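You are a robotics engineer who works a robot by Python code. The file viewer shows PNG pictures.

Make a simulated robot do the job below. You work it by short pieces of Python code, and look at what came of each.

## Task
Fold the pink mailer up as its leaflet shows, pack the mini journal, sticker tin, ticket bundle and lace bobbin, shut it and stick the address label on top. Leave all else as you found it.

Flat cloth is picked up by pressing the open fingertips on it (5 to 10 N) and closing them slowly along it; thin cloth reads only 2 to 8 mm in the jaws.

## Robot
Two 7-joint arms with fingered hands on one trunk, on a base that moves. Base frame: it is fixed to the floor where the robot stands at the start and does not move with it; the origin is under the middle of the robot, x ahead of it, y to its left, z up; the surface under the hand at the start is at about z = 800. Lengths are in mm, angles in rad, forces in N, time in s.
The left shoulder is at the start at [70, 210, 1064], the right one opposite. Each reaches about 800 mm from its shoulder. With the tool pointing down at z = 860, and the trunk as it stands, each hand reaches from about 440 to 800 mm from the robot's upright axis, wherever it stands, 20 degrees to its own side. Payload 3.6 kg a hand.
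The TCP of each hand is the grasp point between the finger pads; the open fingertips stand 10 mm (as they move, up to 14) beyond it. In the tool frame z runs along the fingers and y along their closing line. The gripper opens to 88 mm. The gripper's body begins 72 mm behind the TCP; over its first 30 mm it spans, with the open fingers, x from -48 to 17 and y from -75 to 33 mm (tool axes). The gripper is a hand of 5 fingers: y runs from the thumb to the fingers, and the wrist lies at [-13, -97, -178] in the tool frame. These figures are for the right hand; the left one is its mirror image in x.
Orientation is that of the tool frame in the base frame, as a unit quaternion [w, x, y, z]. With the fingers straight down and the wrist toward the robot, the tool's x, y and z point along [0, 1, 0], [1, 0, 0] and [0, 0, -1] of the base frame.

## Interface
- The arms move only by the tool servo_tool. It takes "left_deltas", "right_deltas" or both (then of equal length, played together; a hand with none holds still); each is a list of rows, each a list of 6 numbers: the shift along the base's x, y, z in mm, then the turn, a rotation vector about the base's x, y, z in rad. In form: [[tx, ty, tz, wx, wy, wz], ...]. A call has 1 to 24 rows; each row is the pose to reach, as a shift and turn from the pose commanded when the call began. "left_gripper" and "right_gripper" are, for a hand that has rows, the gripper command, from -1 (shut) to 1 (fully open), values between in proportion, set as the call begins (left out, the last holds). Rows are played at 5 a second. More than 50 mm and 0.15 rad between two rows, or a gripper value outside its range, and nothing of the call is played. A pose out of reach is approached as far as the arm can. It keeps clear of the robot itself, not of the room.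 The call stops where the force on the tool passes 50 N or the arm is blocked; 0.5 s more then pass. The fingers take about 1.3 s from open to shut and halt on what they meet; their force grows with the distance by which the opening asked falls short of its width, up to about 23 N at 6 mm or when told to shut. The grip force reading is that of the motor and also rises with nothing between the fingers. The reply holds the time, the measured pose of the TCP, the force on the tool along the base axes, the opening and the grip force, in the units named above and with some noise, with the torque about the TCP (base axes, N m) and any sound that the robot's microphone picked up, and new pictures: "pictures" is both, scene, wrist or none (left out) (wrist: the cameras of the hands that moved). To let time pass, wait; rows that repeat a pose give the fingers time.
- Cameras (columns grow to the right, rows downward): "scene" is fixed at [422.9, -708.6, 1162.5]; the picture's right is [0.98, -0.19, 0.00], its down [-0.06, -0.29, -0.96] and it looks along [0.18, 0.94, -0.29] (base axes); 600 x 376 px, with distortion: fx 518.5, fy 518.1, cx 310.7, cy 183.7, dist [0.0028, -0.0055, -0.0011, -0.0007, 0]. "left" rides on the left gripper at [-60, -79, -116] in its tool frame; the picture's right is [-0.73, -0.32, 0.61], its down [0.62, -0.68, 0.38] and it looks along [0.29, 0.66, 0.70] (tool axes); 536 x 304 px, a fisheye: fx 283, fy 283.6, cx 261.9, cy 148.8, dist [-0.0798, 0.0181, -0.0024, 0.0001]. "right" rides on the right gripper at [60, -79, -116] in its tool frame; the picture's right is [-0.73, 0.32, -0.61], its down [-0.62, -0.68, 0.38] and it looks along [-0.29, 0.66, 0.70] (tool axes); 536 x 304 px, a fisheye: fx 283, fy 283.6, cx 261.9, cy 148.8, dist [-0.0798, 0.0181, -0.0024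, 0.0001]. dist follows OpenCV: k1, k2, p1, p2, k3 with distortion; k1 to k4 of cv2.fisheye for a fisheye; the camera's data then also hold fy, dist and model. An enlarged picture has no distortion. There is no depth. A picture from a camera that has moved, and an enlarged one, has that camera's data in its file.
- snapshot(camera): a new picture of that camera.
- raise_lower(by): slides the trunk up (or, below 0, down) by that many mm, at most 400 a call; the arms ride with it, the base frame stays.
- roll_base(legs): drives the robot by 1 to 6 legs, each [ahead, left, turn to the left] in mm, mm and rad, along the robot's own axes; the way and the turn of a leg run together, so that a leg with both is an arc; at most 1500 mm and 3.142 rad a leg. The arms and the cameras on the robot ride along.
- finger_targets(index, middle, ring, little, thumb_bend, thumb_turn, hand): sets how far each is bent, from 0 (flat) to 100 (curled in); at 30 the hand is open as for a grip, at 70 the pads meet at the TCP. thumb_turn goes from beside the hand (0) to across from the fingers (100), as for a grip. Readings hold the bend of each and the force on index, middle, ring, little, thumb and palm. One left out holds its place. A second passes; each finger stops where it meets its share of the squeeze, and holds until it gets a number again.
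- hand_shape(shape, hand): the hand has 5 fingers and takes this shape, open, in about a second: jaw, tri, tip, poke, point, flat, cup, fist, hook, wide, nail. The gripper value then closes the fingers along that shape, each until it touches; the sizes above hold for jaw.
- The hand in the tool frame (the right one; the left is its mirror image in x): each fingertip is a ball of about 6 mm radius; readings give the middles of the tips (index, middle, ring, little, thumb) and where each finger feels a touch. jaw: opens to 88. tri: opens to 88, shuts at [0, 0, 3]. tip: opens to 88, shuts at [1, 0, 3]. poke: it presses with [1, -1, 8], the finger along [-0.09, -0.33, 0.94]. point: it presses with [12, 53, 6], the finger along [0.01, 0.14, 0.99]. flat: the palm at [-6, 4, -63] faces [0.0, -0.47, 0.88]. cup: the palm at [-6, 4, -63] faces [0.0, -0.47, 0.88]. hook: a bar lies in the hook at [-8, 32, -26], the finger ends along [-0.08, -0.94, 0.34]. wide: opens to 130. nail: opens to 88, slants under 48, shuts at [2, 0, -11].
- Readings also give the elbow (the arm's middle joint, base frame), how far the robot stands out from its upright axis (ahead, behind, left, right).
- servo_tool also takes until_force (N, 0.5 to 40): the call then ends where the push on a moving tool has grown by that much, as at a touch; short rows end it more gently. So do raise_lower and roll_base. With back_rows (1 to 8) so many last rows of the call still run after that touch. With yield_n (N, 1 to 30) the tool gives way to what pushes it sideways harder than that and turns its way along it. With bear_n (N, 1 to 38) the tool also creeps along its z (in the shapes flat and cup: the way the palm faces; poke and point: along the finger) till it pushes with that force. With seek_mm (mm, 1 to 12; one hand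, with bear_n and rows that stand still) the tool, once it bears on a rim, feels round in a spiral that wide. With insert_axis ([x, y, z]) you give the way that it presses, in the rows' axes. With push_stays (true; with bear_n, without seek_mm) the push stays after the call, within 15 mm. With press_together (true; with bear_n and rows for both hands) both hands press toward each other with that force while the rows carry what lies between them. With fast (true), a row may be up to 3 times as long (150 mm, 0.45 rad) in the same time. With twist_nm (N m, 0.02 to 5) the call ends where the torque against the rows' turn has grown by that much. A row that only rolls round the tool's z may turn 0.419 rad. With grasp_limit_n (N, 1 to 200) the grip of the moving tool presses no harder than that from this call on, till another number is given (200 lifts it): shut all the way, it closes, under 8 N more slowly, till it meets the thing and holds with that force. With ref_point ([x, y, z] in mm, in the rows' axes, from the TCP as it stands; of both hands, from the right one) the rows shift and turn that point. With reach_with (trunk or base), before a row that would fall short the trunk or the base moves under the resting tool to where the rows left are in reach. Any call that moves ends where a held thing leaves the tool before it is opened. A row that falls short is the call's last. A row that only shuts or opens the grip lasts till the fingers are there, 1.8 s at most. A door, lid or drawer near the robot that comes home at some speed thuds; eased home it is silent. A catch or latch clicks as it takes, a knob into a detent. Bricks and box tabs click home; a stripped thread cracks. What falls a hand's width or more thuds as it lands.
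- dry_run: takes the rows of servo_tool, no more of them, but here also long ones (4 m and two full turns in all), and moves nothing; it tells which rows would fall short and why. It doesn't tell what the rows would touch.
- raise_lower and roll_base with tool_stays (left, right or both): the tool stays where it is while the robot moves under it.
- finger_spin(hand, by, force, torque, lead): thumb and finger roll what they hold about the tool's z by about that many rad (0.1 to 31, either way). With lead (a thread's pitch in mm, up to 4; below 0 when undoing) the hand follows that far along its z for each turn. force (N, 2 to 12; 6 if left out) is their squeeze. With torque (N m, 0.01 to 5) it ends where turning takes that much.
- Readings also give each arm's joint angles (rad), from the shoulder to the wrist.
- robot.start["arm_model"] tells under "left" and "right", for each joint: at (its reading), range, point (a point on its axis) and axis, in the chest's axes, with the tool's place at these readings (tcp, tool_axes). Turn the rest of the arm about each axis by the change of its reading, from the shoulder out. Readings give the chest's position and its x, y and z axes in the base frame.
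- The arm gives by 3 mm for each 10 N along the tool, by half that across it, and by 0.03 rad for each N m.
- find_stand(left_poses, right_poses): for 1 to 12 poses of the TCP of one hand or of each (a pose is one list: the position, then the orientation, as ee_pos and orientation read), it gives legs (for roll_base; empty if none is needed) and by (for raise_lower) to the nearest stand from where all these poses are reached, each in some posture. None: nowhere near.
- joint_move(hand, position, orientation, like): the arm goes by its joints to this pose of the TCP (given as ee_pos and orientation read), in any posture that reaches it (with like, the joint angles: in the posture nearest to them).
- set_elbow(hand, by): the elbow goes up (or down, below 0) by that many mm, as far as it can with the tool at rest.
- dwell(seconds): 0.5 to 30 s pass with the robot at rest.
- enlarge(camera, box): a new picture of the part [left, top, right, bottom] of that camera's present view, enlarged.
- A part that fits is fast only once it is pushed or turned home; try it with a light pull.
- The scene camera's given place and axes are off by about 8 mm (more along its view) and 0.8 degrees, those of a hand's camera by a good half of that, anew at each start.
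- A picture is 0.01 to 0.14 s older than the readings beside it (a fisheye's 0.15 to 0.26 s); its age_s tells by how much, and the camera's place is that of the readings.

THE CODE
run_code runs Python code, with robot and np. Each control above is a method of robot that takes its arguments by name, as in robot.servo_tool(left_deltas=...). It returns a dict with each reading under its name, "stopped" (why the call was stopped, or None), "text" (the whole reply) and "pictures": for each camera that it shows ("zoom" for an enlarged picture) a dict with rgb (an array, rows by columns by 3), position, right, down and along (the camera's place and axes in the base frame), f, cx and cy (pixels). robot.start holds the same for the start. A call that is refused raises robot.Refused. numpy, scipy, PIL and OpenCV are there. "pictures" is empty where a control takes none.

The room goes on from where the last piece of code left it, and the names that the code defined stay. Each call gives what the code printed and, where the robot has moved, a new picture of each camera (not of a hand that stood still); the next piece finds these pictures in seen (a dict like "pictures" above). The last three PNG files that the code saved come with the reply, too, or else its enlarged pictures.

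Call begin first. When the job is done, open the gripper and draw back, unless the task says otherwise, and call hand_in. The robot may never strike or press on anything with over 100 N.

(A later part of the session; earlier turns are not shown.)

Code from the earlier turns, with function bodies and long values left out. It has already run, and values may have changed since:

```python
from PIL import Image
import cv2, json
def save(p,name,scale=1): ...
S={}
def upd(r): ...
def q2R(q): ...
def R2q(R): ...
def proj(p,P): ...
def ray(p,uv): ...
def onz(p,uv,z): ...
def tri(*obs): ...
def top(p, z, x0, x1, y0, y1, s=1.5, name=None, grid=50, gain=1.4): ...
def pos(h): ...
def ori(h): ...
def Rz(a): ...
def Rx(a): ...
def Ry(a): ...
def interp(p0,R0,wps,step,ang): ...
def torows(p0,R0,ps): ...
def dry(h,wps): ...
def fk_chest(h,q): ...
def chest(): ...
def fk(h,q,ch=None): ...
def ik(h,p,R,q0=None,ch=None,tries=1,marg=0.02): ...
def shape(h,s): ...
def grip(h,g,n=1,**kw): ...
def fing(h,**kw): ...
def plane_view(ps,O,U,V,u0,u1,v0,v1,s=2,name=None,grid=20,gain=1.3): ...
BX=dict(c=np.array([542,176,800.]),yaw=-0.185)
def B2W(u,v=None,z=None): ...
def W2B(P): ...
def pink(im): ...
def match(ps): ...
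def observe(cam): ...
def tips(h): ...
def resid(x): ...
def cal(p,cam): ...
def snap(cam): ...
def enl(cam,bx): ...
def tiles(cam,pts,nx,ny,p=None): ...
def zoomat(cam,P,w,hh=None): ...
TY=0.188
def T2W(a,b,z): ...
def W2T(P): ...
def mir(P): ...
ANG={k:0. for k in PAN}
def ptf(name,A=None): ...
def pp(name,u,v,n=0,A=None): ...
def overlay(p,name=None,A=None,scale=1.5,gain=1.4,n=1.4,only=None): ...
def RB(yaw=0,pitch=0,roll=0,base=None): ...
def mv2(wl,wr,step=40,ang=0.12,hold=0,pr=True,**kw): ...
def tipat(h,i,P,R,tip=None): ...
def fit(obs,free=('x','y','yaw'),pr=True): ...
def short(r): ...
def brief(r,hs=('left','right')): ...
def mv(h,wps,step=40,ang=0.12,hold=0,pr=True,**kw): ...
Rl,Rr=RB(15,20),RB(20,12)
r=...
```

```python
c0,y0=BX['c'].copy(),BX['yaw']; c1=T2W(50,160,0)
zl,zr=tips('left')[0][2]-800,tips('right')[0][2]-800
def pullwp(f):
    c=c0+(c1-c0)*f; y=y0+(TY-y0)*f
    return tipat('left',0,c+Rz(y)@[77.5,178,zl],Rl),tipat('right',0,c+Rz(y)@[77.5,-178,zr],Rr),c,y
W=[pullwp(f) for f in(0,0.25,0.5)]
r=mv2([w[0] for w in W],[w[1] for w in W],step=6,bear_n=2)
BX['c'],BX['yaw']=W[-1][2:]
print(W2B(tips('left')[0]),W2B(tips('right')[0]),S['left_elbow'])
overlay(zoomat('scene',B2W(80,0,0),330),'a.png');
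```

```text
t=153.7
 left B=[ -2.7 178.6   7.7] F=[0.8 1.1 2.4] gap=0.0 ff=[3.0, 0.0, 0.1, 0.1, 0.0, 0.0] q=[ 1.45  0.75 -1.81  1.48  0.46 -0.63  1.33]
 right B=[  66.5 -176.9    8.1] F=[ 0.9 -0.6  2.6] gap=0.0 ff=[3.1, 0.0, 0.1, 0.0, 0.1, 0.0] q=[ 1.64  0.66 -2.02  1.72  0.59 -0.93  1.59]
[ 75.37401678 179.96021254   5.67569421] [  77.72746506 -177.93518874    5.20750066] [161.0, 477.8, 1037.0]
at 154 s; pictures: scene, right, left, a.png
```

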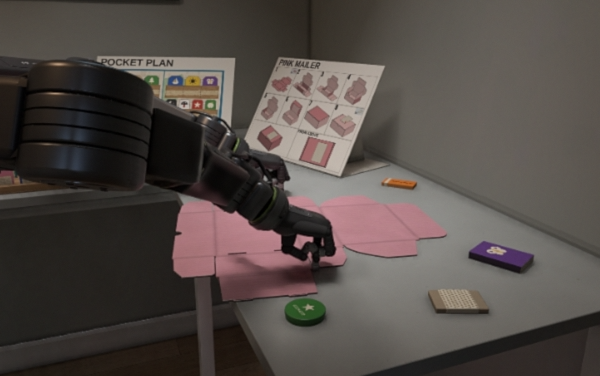

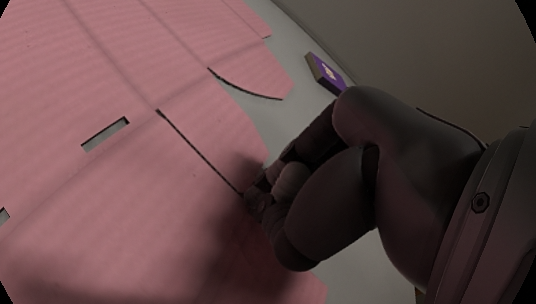

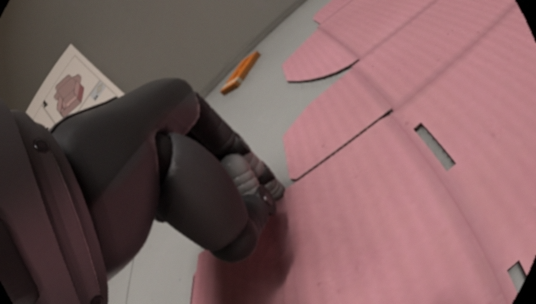

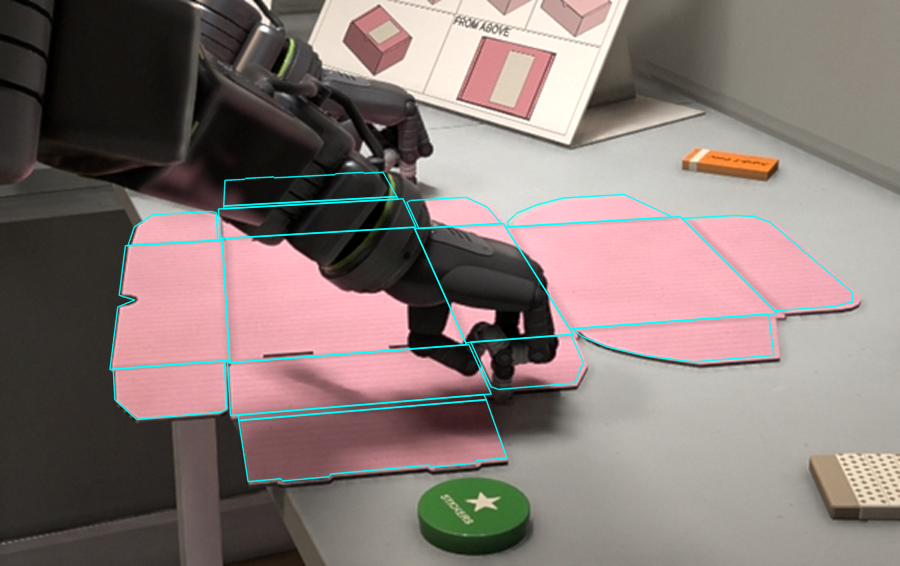

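```python
r=mv2((pos('left')+Rz(TY)@[3,0,10],None),(pos('right')+Rz(TY)@[3,0,10],None),pr=False)
r=upd(robot.raise_lower(by=90,tool_stays='both')); brief(r); print(S['chest position'],S['left_elbow'])
r=mv2(tipat('left',0,B2W(82,182,7),Rl),tipat('right',0,B2W(82,-182,7),Rr),pr=False)
zl=zr=6
W=[pullwp(f) for f in(0.5,0.75,1)]
r=mv2([w[0] for w in W],[w[1] for w in W],step=6,bear_n=2)
BX['c'],BX['yaw']=W[-1][2:]
print(W2B(tips('left')[0]),W2B(tips('right')[0]),S['left_elbow'])
r=mv2([(pos('left')+Rz(TY)@[4,0,30],None),(pos('left')+Rz(TY)@[0,0,130],RB(-20,0))],[(pos('right')+Rz(TY)@[4,0,30],None),(pos('right')+Rz(TY)@[0,0,130],RB(20,0))])
r=upd(robot.raise_lower(by=60))
z=zoomat('scene',B2W(80,0,0),330);overlay(z,'a.png');
```

```text
t=157.2
 left B=[ 77.1 182.7  15.6] F=[-0.1  0.5 -0.1] gap=0.0 ff=[0.1, 0.0, 0.1, 0.0, 0.1, 0.0] q=[ 1.25  0.67 -1.76  1.3   0.25 -0.53  1.46]
 right B=[  81.5 -180.6   18.9] F=[ 0.2 -0.3 -0.1] gap=0.0 ff=[0.0, 0.0, 0.0, 0.0, 0.0, 0.0] q=[ 1.46  0.6  -2.04  1.57  0.41 -0.85  1.7 ]
[-66.3, 25.8, 1165.7] [167.1, 455.1, 1078.9]
t=161.4
 left B=[  4.1 184.6   7.5] F=[ 1.2 -0.4  2. ] gap=0.0 ff=[1.9, 0.0, 0.1, 0.0, 0.0, 0.1] q=[ 1.12  0.87 -1.67  1.62  0.06 -0.66  1.53]
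 right B=[  64.6 -170.4    6.6] F=[ 0.5 -1.8  1.5] gap=0.0 ff=[2.8, 0.0, 0.0, 0.0, 0.0, 0.0] q=[ 1.43  0.58 -2.03  1.6   0.38 -0.91  1.73]
[ 82.94626963 176.27416417   5.76925267] [  80.62144525 -178.96635062    4.28875491] [112.5, 494.6, 1066.1]
t=163.0
 left B=[ 81.4 177.5 136. ] F=[ 0.2 -0.6  0.5] gap=0.0 ff=[0.0, 0.1, 0.0, 0.1, 0.1, 0.0] q=[ 1.7   0.86 -1.91  1.59  1.33 -0.74  0.52]
 right B=[  78.2 -180.3  137. ] F=[-0.1  0.6 -0.5] gap=0.0 ff=[0.0, 0.0, 0.0, 0.0, 0.0, 0.0] q=[ 1.82  0.65 -2.09  1.62  1.26 -0.69  0.84]
at 164 s; pictures: scene, right, left, a.png
```

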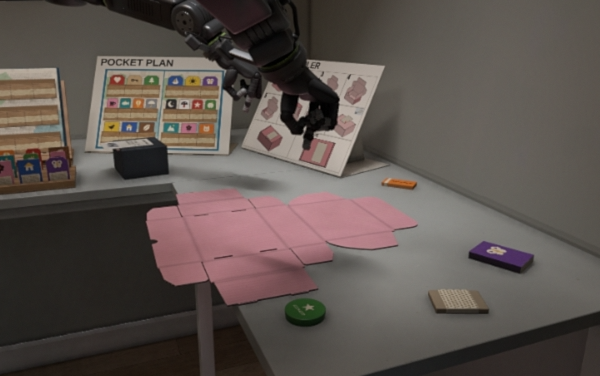

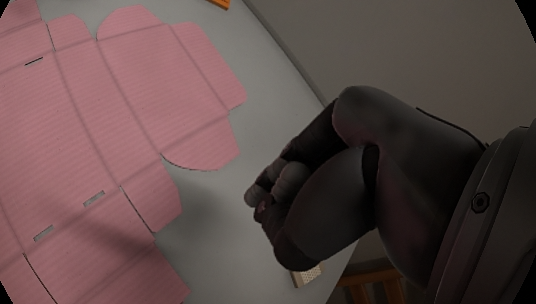

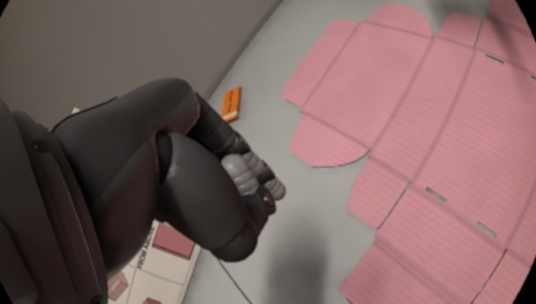

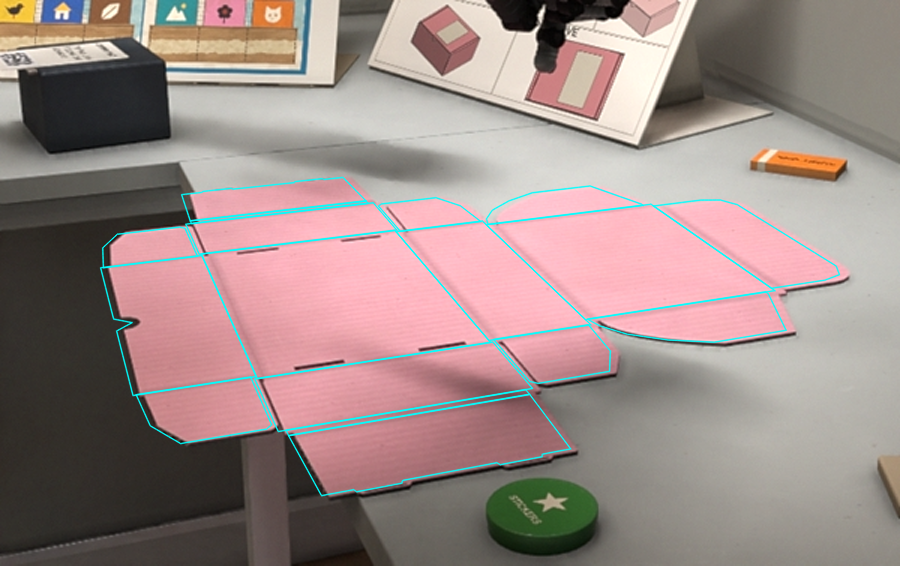

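```python
def o15(x,y,s=1.5): return ((x+0.5)/s-0.5,(y+0.5)/s-0.5)
fit([(z,'base',-37.5,-101.7,1.4,o15(319,364.5)),(z,'base',37.5,-101.7,1.4,o15(443,346)),(z,'base',-37.5,101.7,1.4,o15(258,250.5)),(z,'base',37.5,101.7,1.4,o15(361,238)),(z,'wingR',251,-157,1.4,o15(795,331))])
shape('left','jaw'); shape('right','nail'); grip('right',-0.1,2); print(S['right_fingertips'])
fing('right',index=0); print(S['right_fingertips'],S['right_bend'])
z1=zoomat('scene',pos('right')+[0,0,20],120)
```

```text
box T [ 55.  157.8   0. ] yaw-TY -0.4 deg {} res [0.7 0.5 0.4 0.2 0.4]
[[0.7, 25.0, -10.7], [-7.8, -2.5, -39.3], [-20.2, -6.3, -45.2], [-31.6, -5.5, -52.0], [0.6, -25.9, -12.1]]
[[8.4, 58.2, -7.6], [-9.2, -2.9, -40.2], [-20.2, -6.3, -45.2], [-31.6, -5.5, -52.0], [0.7, -27.6, -11.1]] [26.0, 93.0, 95.0, 96.0, 38.0, 100.0]
at 169 s; pictures: scene, right, left, 271_zoom.png
```

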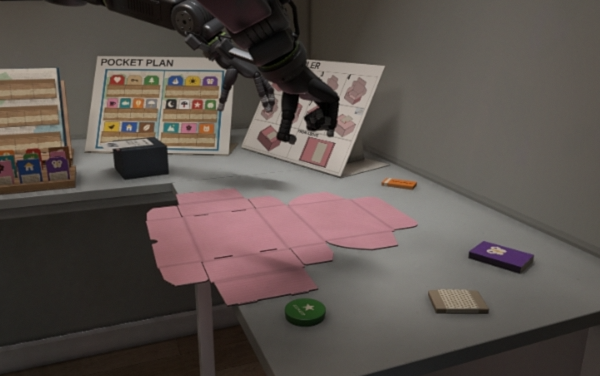

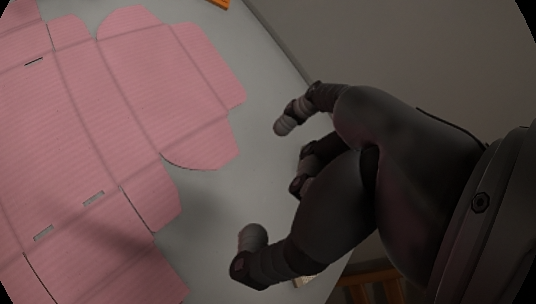

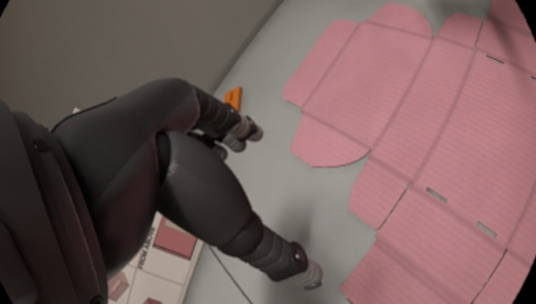

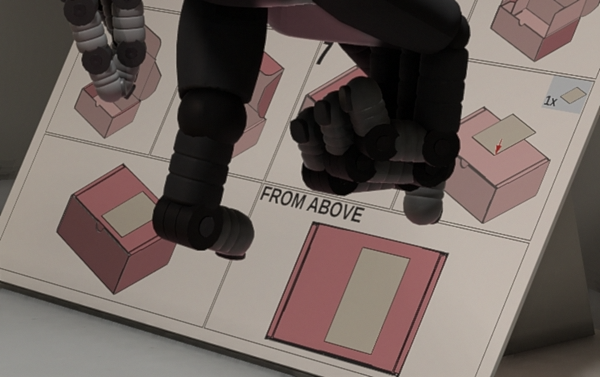

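```python
fing('right',index=0,middle=0,ring=0,little=0);fing('right',index=0,middle=0,ring=0,little=0); print(S['right_fingertips'],S['right_bend'])
def press(h,P,R,f=6,via=40):
    mv(h,[(np.array(P)+[0,0,via],R),(np.array(P)+[0,0,6],R)],pr=False)
    mv(h,(np.array(P)+[0,0,-10],R),step=3,until_force=2,pr=False)
    r=mv(h,(pos(h),None),hold=2,bear_n=f,push_stays=True); return r
press('left',B2W(5,85,11),RB(-75,2))
Rr=RB(15,15)
r=mv('right',[tipat('right',4,B2W(-160,-45,80),Rr),tipat('right',4,B2W(-160,-45,-8),Rr)],hold=1); print(W2B(tips('right')[4]))
z=zoomat('scene',B2W(-50,-20,30),200);overlay(z,'a.png');
```

```text
[[9.3, 83.2, -21.8], [-9.4, 59.9, -4.9], [-24.2, 52.8, -8.7], [-37.0, 35.0, -18.1], [0.7, -27.6, -11.1]] [0.0, 23.0, 29.0, 48.0, 39.0, 100.0]
t=177.5
 left B=[ 4.7 84.4 10.6] F=[-0.4  2.2  7.4] gap=78.9 ff=[0.1, 1.1, 0.0, 0.0, 6.3, 0.0] q=[ 1.14  0.64 -1.66  1.26  1.96 -0.66 -1.04]
t=181.3
 right B=[-131.1  -38.8  -12.1] F=[-0.1  0.   0.2] gap=93.5 ff=[0.1, 0.0, 0.0, 0.0, 0.0, 0.0] q=[ 1.18  0.3  -2.24  1.91 -0.07 -1.34  2.06]
[-159.81334411  -45.6994145    -8.41561496]
at 181 s; pictures: scene, right, left, a.png
```

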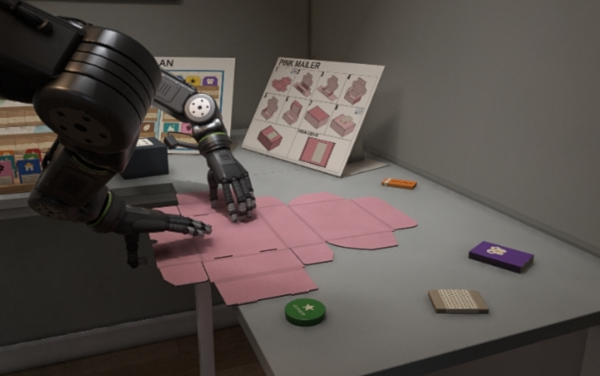

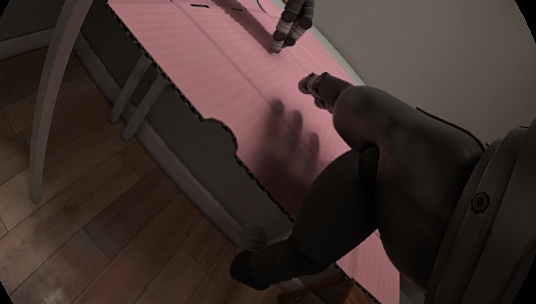

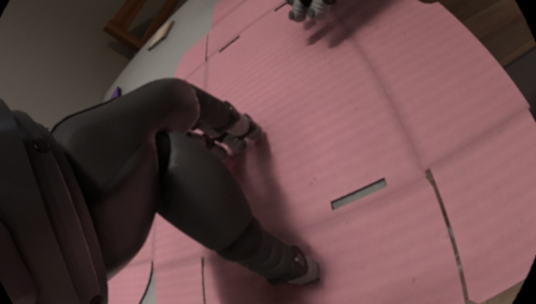

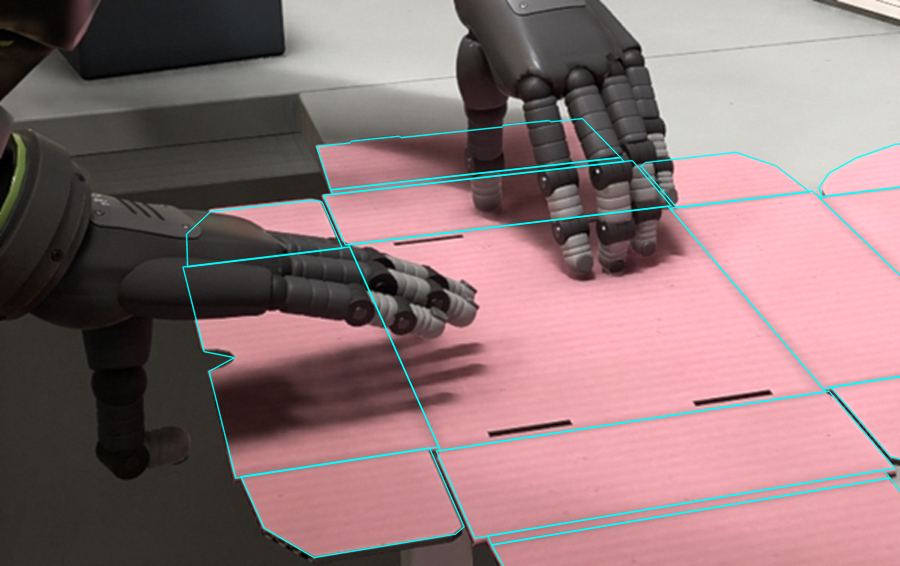

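```python
def arcpt(panel,u,v,n,ang,**oth):
    A=dict(ANG); A[panel]=ang; A.update(oth); return B2W(pp(panel,u,v,n,A))
Rr=RB(15,15)
r=mv('right',[tipat('right',4,B2W(-133,-45,-9),Rr)],step=8,pr=False)
for a0,a1 in((0,10),(10,25),(25,45),(45,70),(70,90)):
    r=mv('right',[tipat('right',4,arcpt('front',-133,-45,-7.5,a),Rr) for a in np.linspace(a0,a1,5)[1:]],step=8,hold=3)
    print(a1,S['right_touch'] if 'right_touch' in r else None,S['left_force'])
ANG['front']=90
z=zoomat('scene',B2W(-50,-20,30),200);overlay(z,'a.png');
```

```text
t=186.6
 right B=[-104.   -39.6    0.3] F=[-0.4 -0.8 -1.4] gap=93.7 ff=[0.0, 0.0, 0.0, 0.0, 2.1, 0.0] q=[ 1.19  0.34 -2.16  1.89 -0.04 -1.28  1.97]
10 [None, None, None, None, [-0.5, -29.8, -17.3]] [-1.2, 0.8, 6.3]
t=188.2
 right B=[-101.3  -35.    15.3] F=[-1.  -0.9 -2.7] gap=94.5 ff=[0.1, 0.1, 0.0, 0.0, 2.5, 0.1] q=[ 1.21  0.36 -2.13  1.93 -0.02 -1.29  1.95]
25 [None, None, None, None, [0.0, -26.8, -14.6]] [-1.3, 1.2, 6.3]
t=190.4
 right B=[-91.1 -39.1  37.2] F=[-3.1 -1.2 -3.3] gap=95.8 ff=[0.1, 0.1, 0.0, 0.1, 3.9, 0.0] q=[ 1.27  0.38 -2.11  1.96  0.04 -1.28  1.92]
45 [None, None, None, None, [-0.7, -26.6, -14.8]] [2.0, 1.5, 7.3]
t=192.4
 right B=[-70.  -38.6  54.6] F=[-4.5 -3.  -3. ] gap=96.4 ff=[0.0, 0.0, 0.0, 0.0, 5.7, 0.0] q=[ 1.31  0.39 -2.08  1.94  0.1  -1.24  1.88]
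70 [None, None, None, None, [0.0, -26.3, -15.0]] [4.8, 2.0, 6.7]
t=194.5
 right B=[-48.6 -37.2  59.6] F=[-2.9 -3.5 -2.2] gap=96.2 ff=[0.0, 0.0, 0.1, 0.1, 5.0, 0.0] q=[ 1.34  0.38 -2.07  1.89  0.14 -1.18  1.86]
90 [None, None, None, None, [-2.0, -25.7, -13.3]] [2.5, 2.8, 6.5]
at 195 s; pictures: scene, right, left, a.png
```

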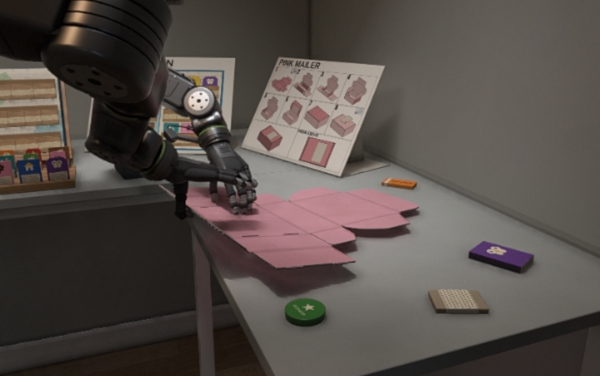

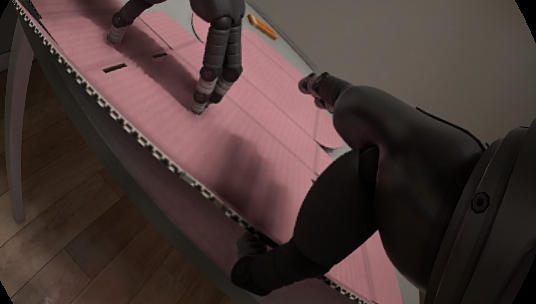

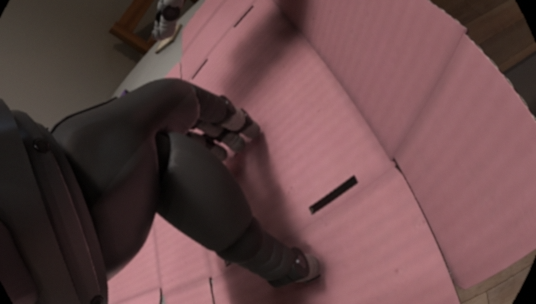

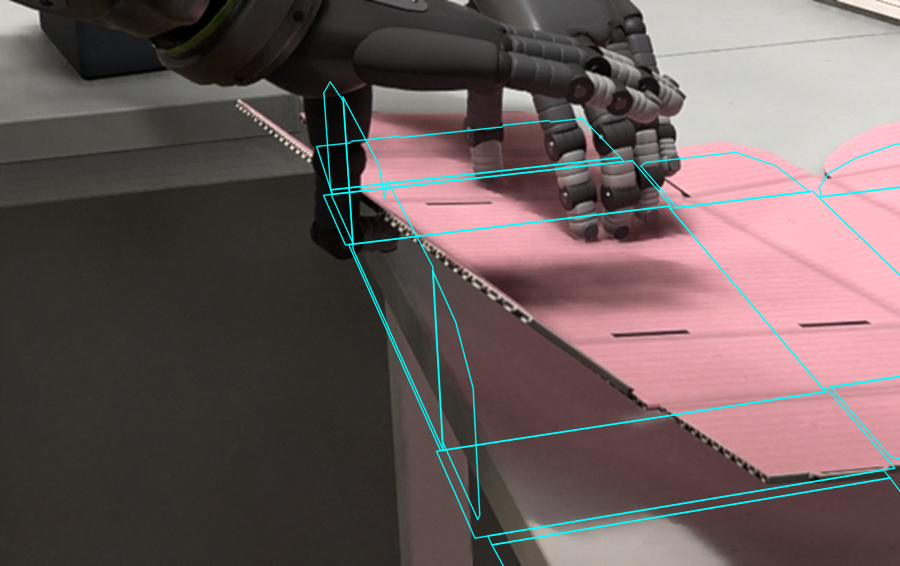

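```python
print(W2B(pos('left')))
r=mv('right',[tipat('right',4,B2W(-85,-45,35),Rr),tipat('right',4,B2W(-100,-45,15),Rr)],step=6,hold=2)
r=mv('right',[tipat('right',4,B2W(-125,-45,5),Rr)],step=6,hold=2); brief(r)
z=zoomat('scene',B2W(0,-20,30),240);overlay(z,'a.png');
```

```text
[ 5.59603271 84.84375868 25.        ]
t=199.7
 right B=[-69.5 -35.4  12.5] F=[-0.7  0.2 -0.2] gap=93.6 ff=[0.1, 0.0, 0.0, 0.0, 0.4, 0.1] q=[ 1.23  0.35 -2.11  1.83  0.03 -1.19  1.92]
t=201.3
 right B=[-97.4 -39.8   2.6] F=[-0.4 -0.3  0.1] gap=93.6 ff=[0.1, 0.2, 0.0, 0.0, 0.0, 0.0] q=[ 1.19  0.36 -2.14  1.88 -0.04 -1.25  1.96]
t=201.3
 left B=[ 4.8 84.8 10.5] F=[-0.8  1.8  7.3] gap=80.5 ff=[0.0, 3.5, 0.1, 0.0, 3.0, 0.0] q=[ 1.12  0.64 -1.62  1.26  1.94 -0.68 -1.04]
 right B=[-97.4 -39.8   2.6] F=[-0.4 -0.3  0.1] gap=93.6 ff=[0.1, 0.2, 0.0, 0.0, 0.0, 0.0] q=[ 1.19  0.36 -2.14  1.88 -0.04 -1.25  1.96]
at 201 s; pictures: scene, right, left, a.png
```

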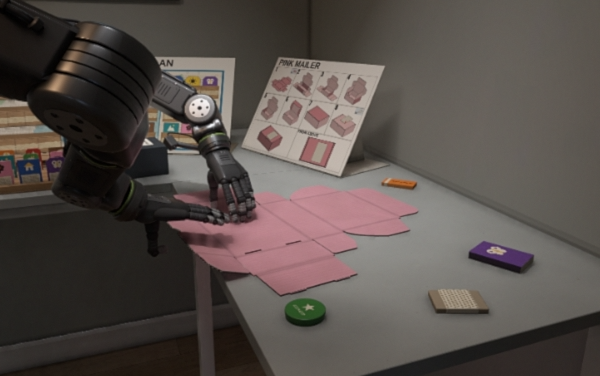

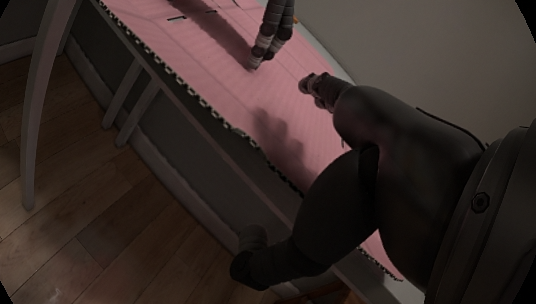

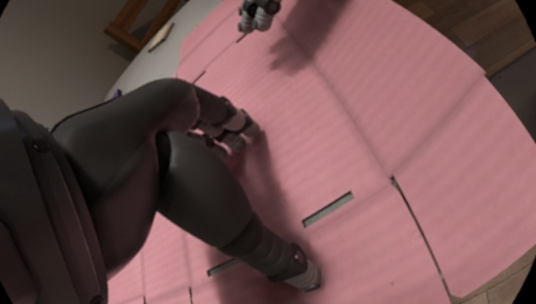

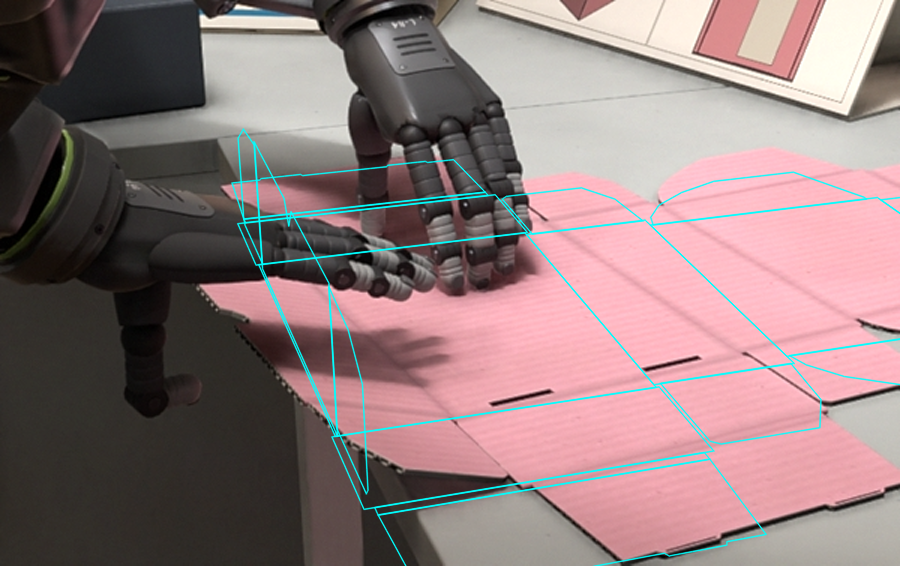

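```python
r=mv('right',[(pos('right')+Rz(TY)@[-15,-20,10],None),(pos('right')+Rz(TY)@[-15,-40,130],RB(15,0))],pr=False)
r=mv('left',(pos('left')+[0,0,100],None),pr=False)
z=zoomat('scene',B2W(80,-20,30),320); save(z,'a.png',1.5)
zr=snap('right'); zl=snap('left')
```

```text
at 206 s; pictures: scene, right, left, a.png
```

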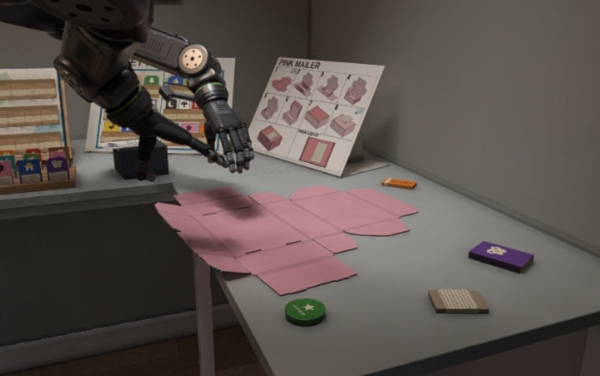

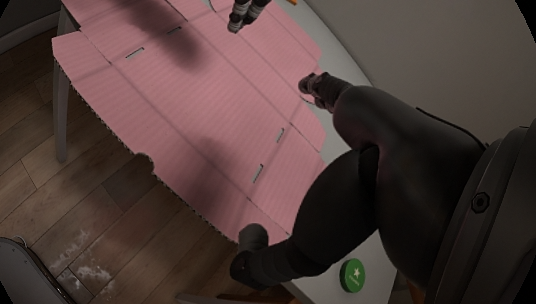

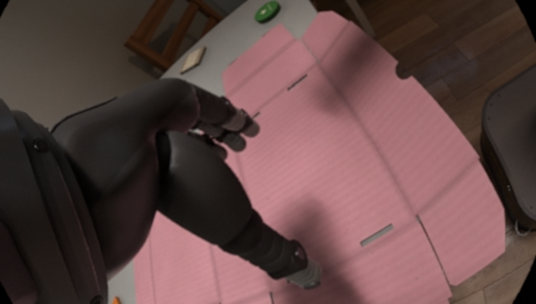

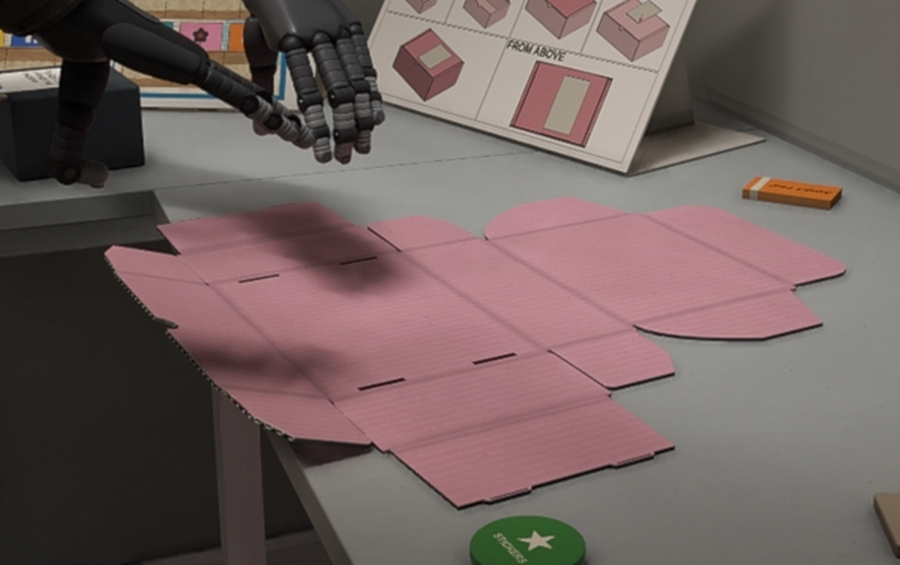

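```python
ANG['front']=15
fit([(z,'base',-37.5,-101.7,1.4,o15(382,384)),(z,'base',37.5,-101.7,1.4,o15(494,358)),(z,'base',-37.5,101.7,1.4,o15(259,278)),(z,'base',37.5,101.7,1.4,o15(358,261)),(z,'wingR',251,-157,1.4,o15(822,322)),(z,'fearL',-123,172,1.4,o15(112,244)),(z,'fearR',-123,-172,1.4,o15(293,436))],free=('x','y','yaw','front'))
overlay(z,'a.png');
```

```text
box T [ 88.  165.9   0. ] yaw-TY 9.0 deg {'front': np.float64(20.0)} res [0.1 0.3 0.3 0.4 0.9 0.8 0.5]
at 206 s; pictures: a.png
```

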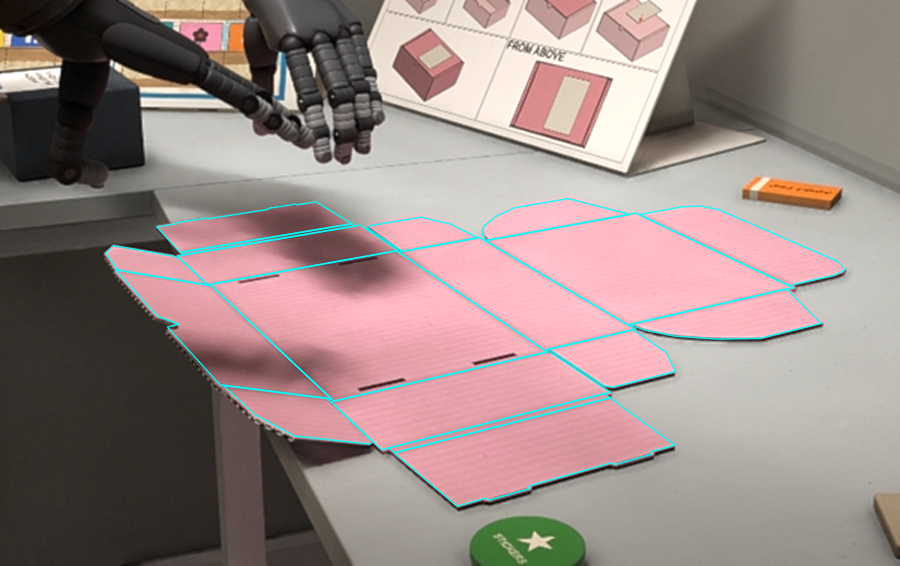

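```python
def press(h,P,R,f=6,via=40,stay=False):
    mv(h,[(np.array(P)+[0,0,via],R),(np.array(P)+[0,0,6],R)],pr=False)
    mv(h,(np.array(P)+[0,0,-10],R),step=3,until_force=2,pr=False)
    r=mv(h,(pos(h),None),hold=3,bear_n=f,**({'push_stays':True} if stay else {})); return r
def Fb(h): return np.round(Rz(BX['yaw']).T@S[h+'_force'],1)
def tipB(h,i): return np.round(W2B(tips(h)[i]),1)
grip('left',1,1)
press('left',B2W(-8,55,11),RB(-85,0.5),16)
Rr=RB(0,15)
r=mv('right',[tipat('right',4,B2W(-160,-45,80),Rr),tipat('right',4,B2W(-160,-45,12),Rr),tipat('right',4,arcpt('front',-133,-45,-7.5,16),Rr)],step=20,pr=False)
for a0,a1 in((16,35),(35,55),(55,75),(75,92)):
    r=mv('right',[tipat('right',4,arcpt('front',-133,-45,-7.5,a),Rr) for a in np.linspace(a0,a1,5)[1:]],step=8,hold=3,pr=False)
    print(a1,tipB('right',4),Fb('right'),Fb('left'),W2B(pos('left')).round(1),S['left_finger forces'])
ANG['front']=92
z=zoomat('scene',B2W(0,-20,30),240);overlay(z,'a.png');
```

```text
t=210.8
 left B=[-7.9 54.  10.9] F=[-0.8  2.4 15.6] gap=80.1 ff=[0.1, 13.3, 0.1, 0.0, 2.2, 0.1] q=[ 1.12  0.55 -1.62  1.18  1.92 -0.69 -1.03]
35 [-127.4  -45.4   28.2] [-1.2  0.3 -3.7] [-1.6  1.4 17.8] [-8.4 54.1 11.2] [0.1, 13.2, 0.0, 0.0, 4.0, 0.0]
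55 [-115.3  -45.8   47.4] [-2.5 -0.4 -3.3] [-1.8  2.4 17.9] [-8.3 54.2 11.6] [0.1, 14.9, 0.1, 0.0, 2.7, 0.0]
75 [-93.9 -45.4  60.3] [-2.8 -0.8 -2.3] [ 0.   1.9 17.1] [-8.2 54.2 11.3] [0.0, 13.2, 0.0, 0.1, 3.6, 0.1]
92 [-76.1 -43.8  64.6] [-3.5 -0.2 -2.1] [-0.5  1.  17.2] [-7.9 54.1 11.2] [0.1, 12.7, 0.0, 0.1, 4.1, 0.1]
at 220 s; pictures: scene, right, left, a.png
```

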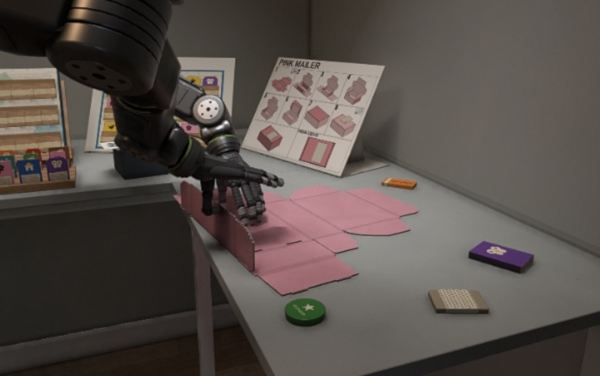

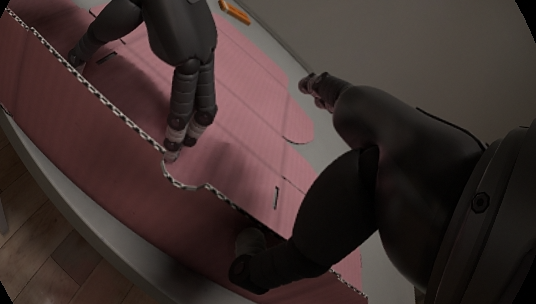

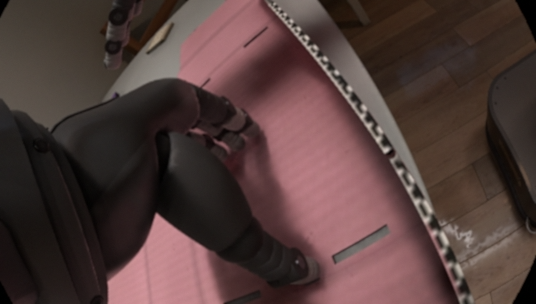

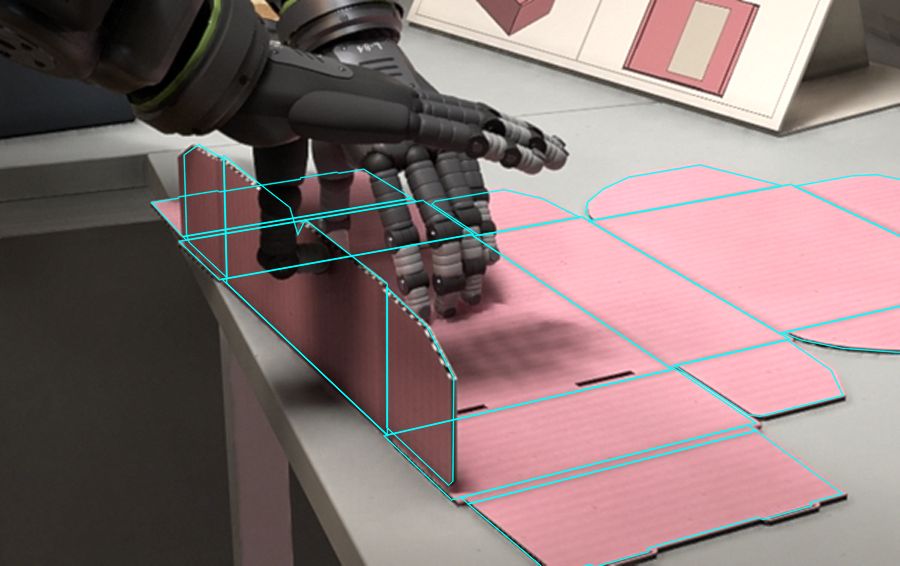

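```python
def angs(p,panel,u,v,rng,name='a.png',scale=1.5,n=1.4):
    im=cv2.resize(np.clip(p['rgb']*1.5,0,255).astype('uint8'),None,fx=scale,fy=scale,interpolation=cv2.INTER_CUBIC)
    for a in rng:
        uv=(proj(p,arcpt(panel,u,v,n,a))+0.5)*scale-0.5; c=tuple(int(round(x)) for x in uv)
        cv2.circle(im,c,2,(0,255,255),-1); 
        if a%10==0: cv2.putText(im,str(a),(c[0]-8,c[1]-6),0,0.4,(0,255,255),1)
    if name: Image.fromarray(im).save(name)
    return im
for a0,a1 in((92,82),(82,72),(72,62),(62,45)):
    r=mv('right',[tipat('right',4,arcpt('front',-133,-45,-7.5,a),Rr) for a in np.linspace(a0,a1,3)[1:]],step=8,hold=3,pr=False)
    print(a1,tipB('right',4),Fb('right'),S['right_finger forces'])
z=zoomat('scene',B2W(-80,-140,30),110);angs(z,'fearR',-123,-172,[0],None)
def angs(p,hinge,panel,u,v,rng,name='a.png',scale=1.5,n=1.4):
    im=cv2.resize(np.clip(p['rgb']*1.5,0,255).astype('uint8'),None,fx=scale,fy=scale,interpolation=cv2.INTER_CUBIC)
    for a in rng:
        A=dict(ANG);A[hinge]=a
        uv=(proj(p,B2W(pp(panel,u,v,n,A)))+0.5)*scale-0.5; c=tuple(int(round(x)) for x in uv)
        cv2.circle(im,c,2,(0,255,255),-1); 
        if a%10==0: cv2.putText(im,str(a),(c[0]-8,c[1]-6),0,0.4,(0,255,255),1)
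    if name: Image.fromarray(im).save(name)
    return im
angs(z,'front','fearR',-123,-172,range(40,125,5),'a.png')
upd(robot.dwell(seconds=20))
z=zoomat('scene',B2W(-80,-140,30),110);angs(z,'front','fearR',-123,-172,range(40,125,5),'b.png');
```

```text
82 [-86.7 -45.5  61.1] [-0.7 -0.2 -0.9] [0.1, 0.0, 0.1, 0.0, 1.5, 0.0]
72 [-95.8 -45.2  56.5] [-0.5 -0.2  0.2] [0.0, 0.0, 0.0, 0.0, 0.7, 0.1]
62 [-105.6  -43.5   53.8] [-0.3  1.3  0.4] [0.1, 0.1, 0.0, 0.0, 0.2, 0.0]
45 [-121.1  -45.7   38.8] [-0.2 -0.6  0.1] [0.1, 0.0, 0.0, 0.0, 0.0, 0.0]
at 248 s; pictures: scene, right, a.png, b.png
```

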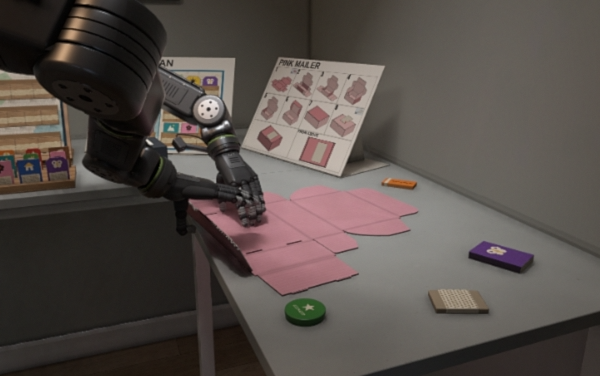

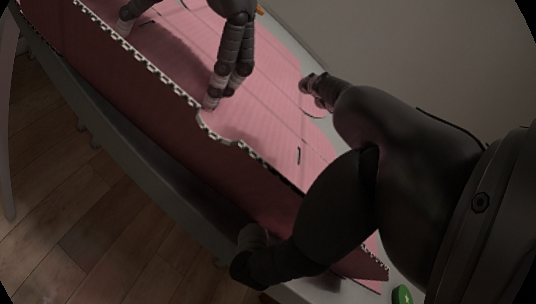

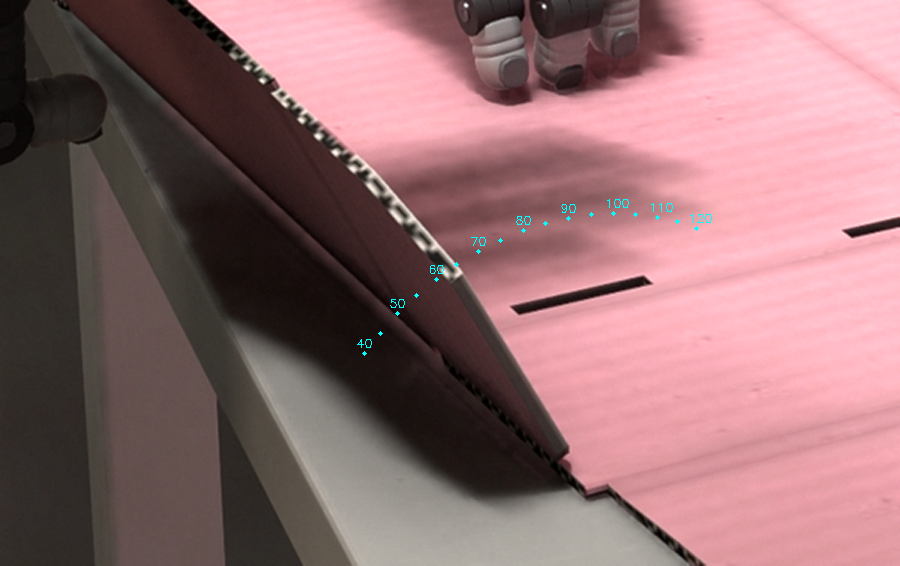

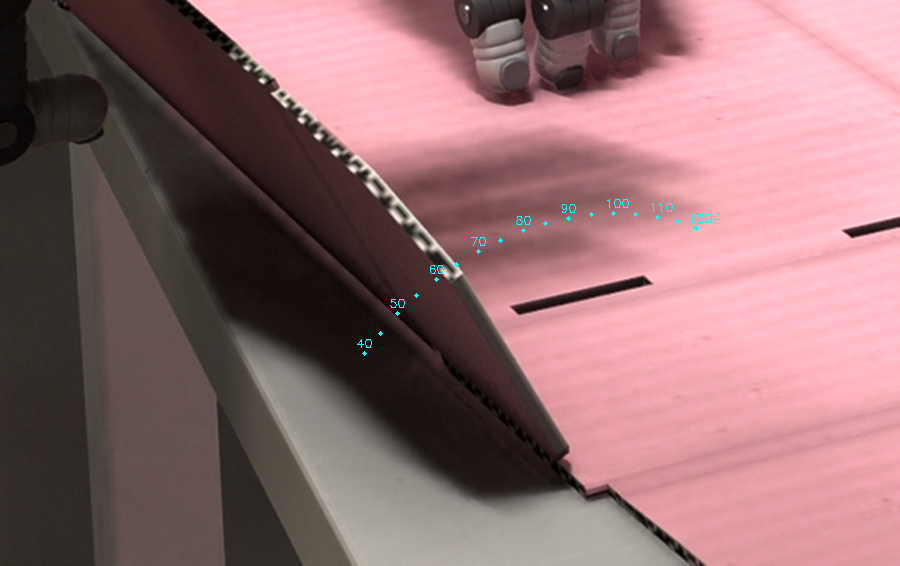

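```python
for a0,a1 in((45,95),(95,108),(108,119)):
    r=mv('right',[tipat('right',4,arcpt('front',-132,-45,-7.5,a),Rr) for a in np.linspace(a0,a1,6)[1:]],step=10,hold=2,pr=False)
    print(a1,tipB('right',4),Fb('right'),S['right_finger forces'],Fb('left'))
z=zoomat('scene',B2W(-60,-140,30),110);angs(z,'front','fearR',-123,-172,range(60,135,5),'a.png')
r=mv('right',[tipat('right',4,arcpt('front',-132,-45,-7.5,a),Rr) for a in np.linspace(119,70,6)[1:]],step=10,hold=2,pr=False)
z=zoomat('scene',B2W(-60,-140,30),110);angs(z,'front','fearR',-123,-172,range(60,135,5),'b.png');
```

```text
95 [-76.5 -43.9  62.8] [-3.9  0.3 -1.3] [0.0, 0.1, 0.0, 0.0, 2.7, 0.1] [ 1.3  0.3 15.9]
108 [-58.3 -45.1  61.6] [-4.   0.3  0.5] [0.0, 0.0, 0.0, 0.0, 3.3, 0.1] [ 0.6  0.4 16.7]
119 [-50.6 -44.9  59.2] [-3.4  1.   0.4] [0.1, 0.1, 0.1, 0.1, 3.5, 0.0] [ 1.4  1.1 16.7]
at 259 s; pictures: scene, right, a.png, b.png
```

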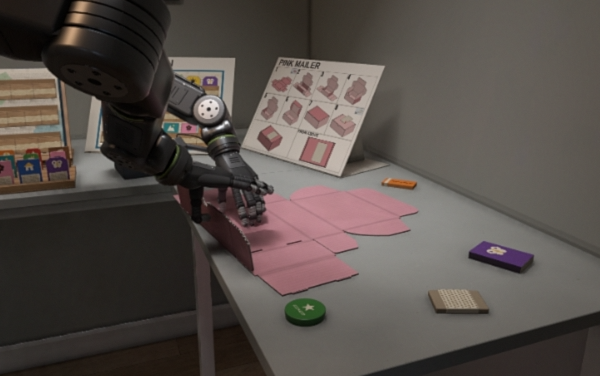

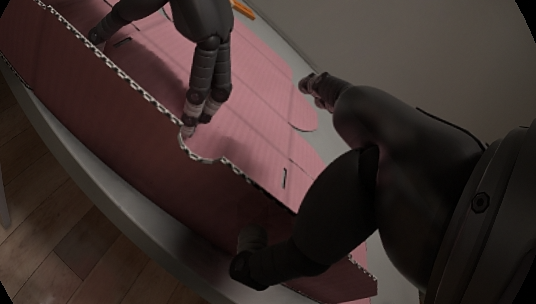

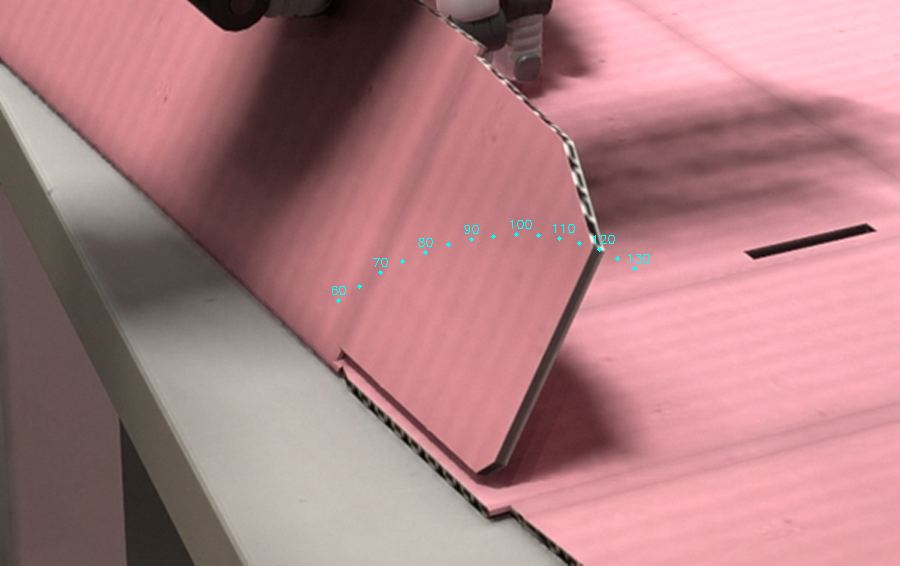

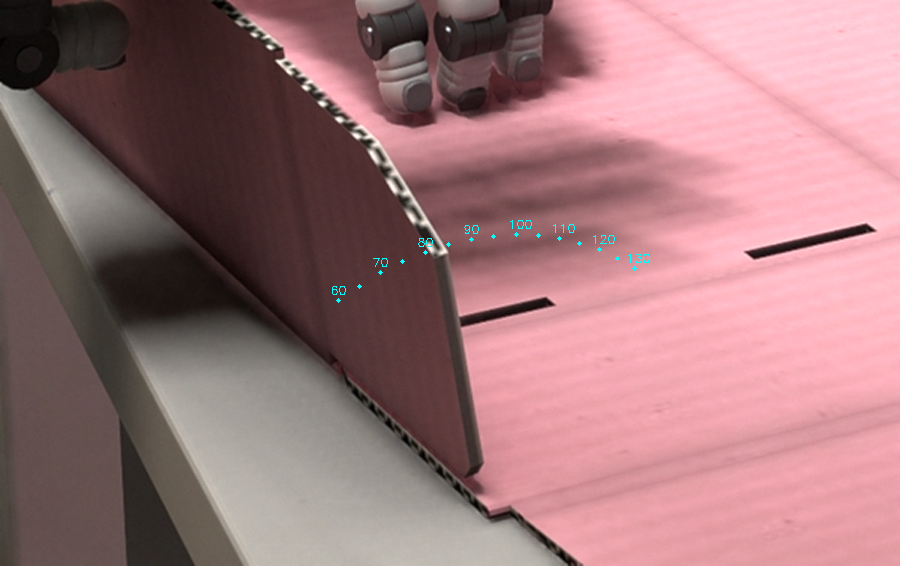

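```python
r=mv('right',[tipat('right',4,arcpt('front',-132,-45,-7.5,a),Rr) for a in list(np.linspace(70,115,6)[1:])+[120,123,126]],step=10,hold=2,pr=False)
print(tipB('right',4),Fb('right'),S['right_finger forces'],Fb('left'))
z=zoomat('scene',B2W(-60,-140,30),110);angs(z,'front','fearR',-123,-172,range(60,135,5),'a.png')
r=mv('right',[tipat('right',4,arcpt('front',-132,-45,-7.5,a),Rr) for a in np.linspace(126,70,6)[1:]],step=10,hold=2,pr=False)
z=zoomat('scene',B2W(-60,-140,30),110);angs(z,'front','fearR',-123,-172,range(60,135,5),'b.png');
r=mv('right',(pos('right')+[0,0,70],None))
```

```text
[-46.  -43.1  55.7] [-3.1 -0.1  0.9] [0.0, 0.1, 0.1, 0.0, 5.0, 0.1] [ 1.3  0.9 17.1]
t=267.2
 right B=[-66.  -45.8 122.2] F=[0.4 0.1 0.6] gap=93.4 ff=[0.1, 0.0, 0.0, 0.1, 0.0, 0.0] q=[ 1.46  0.41 -2.    1.94  0.31 -1.25  1.83]
at 267 s; pictures: scene, right, a.png, b.png
```

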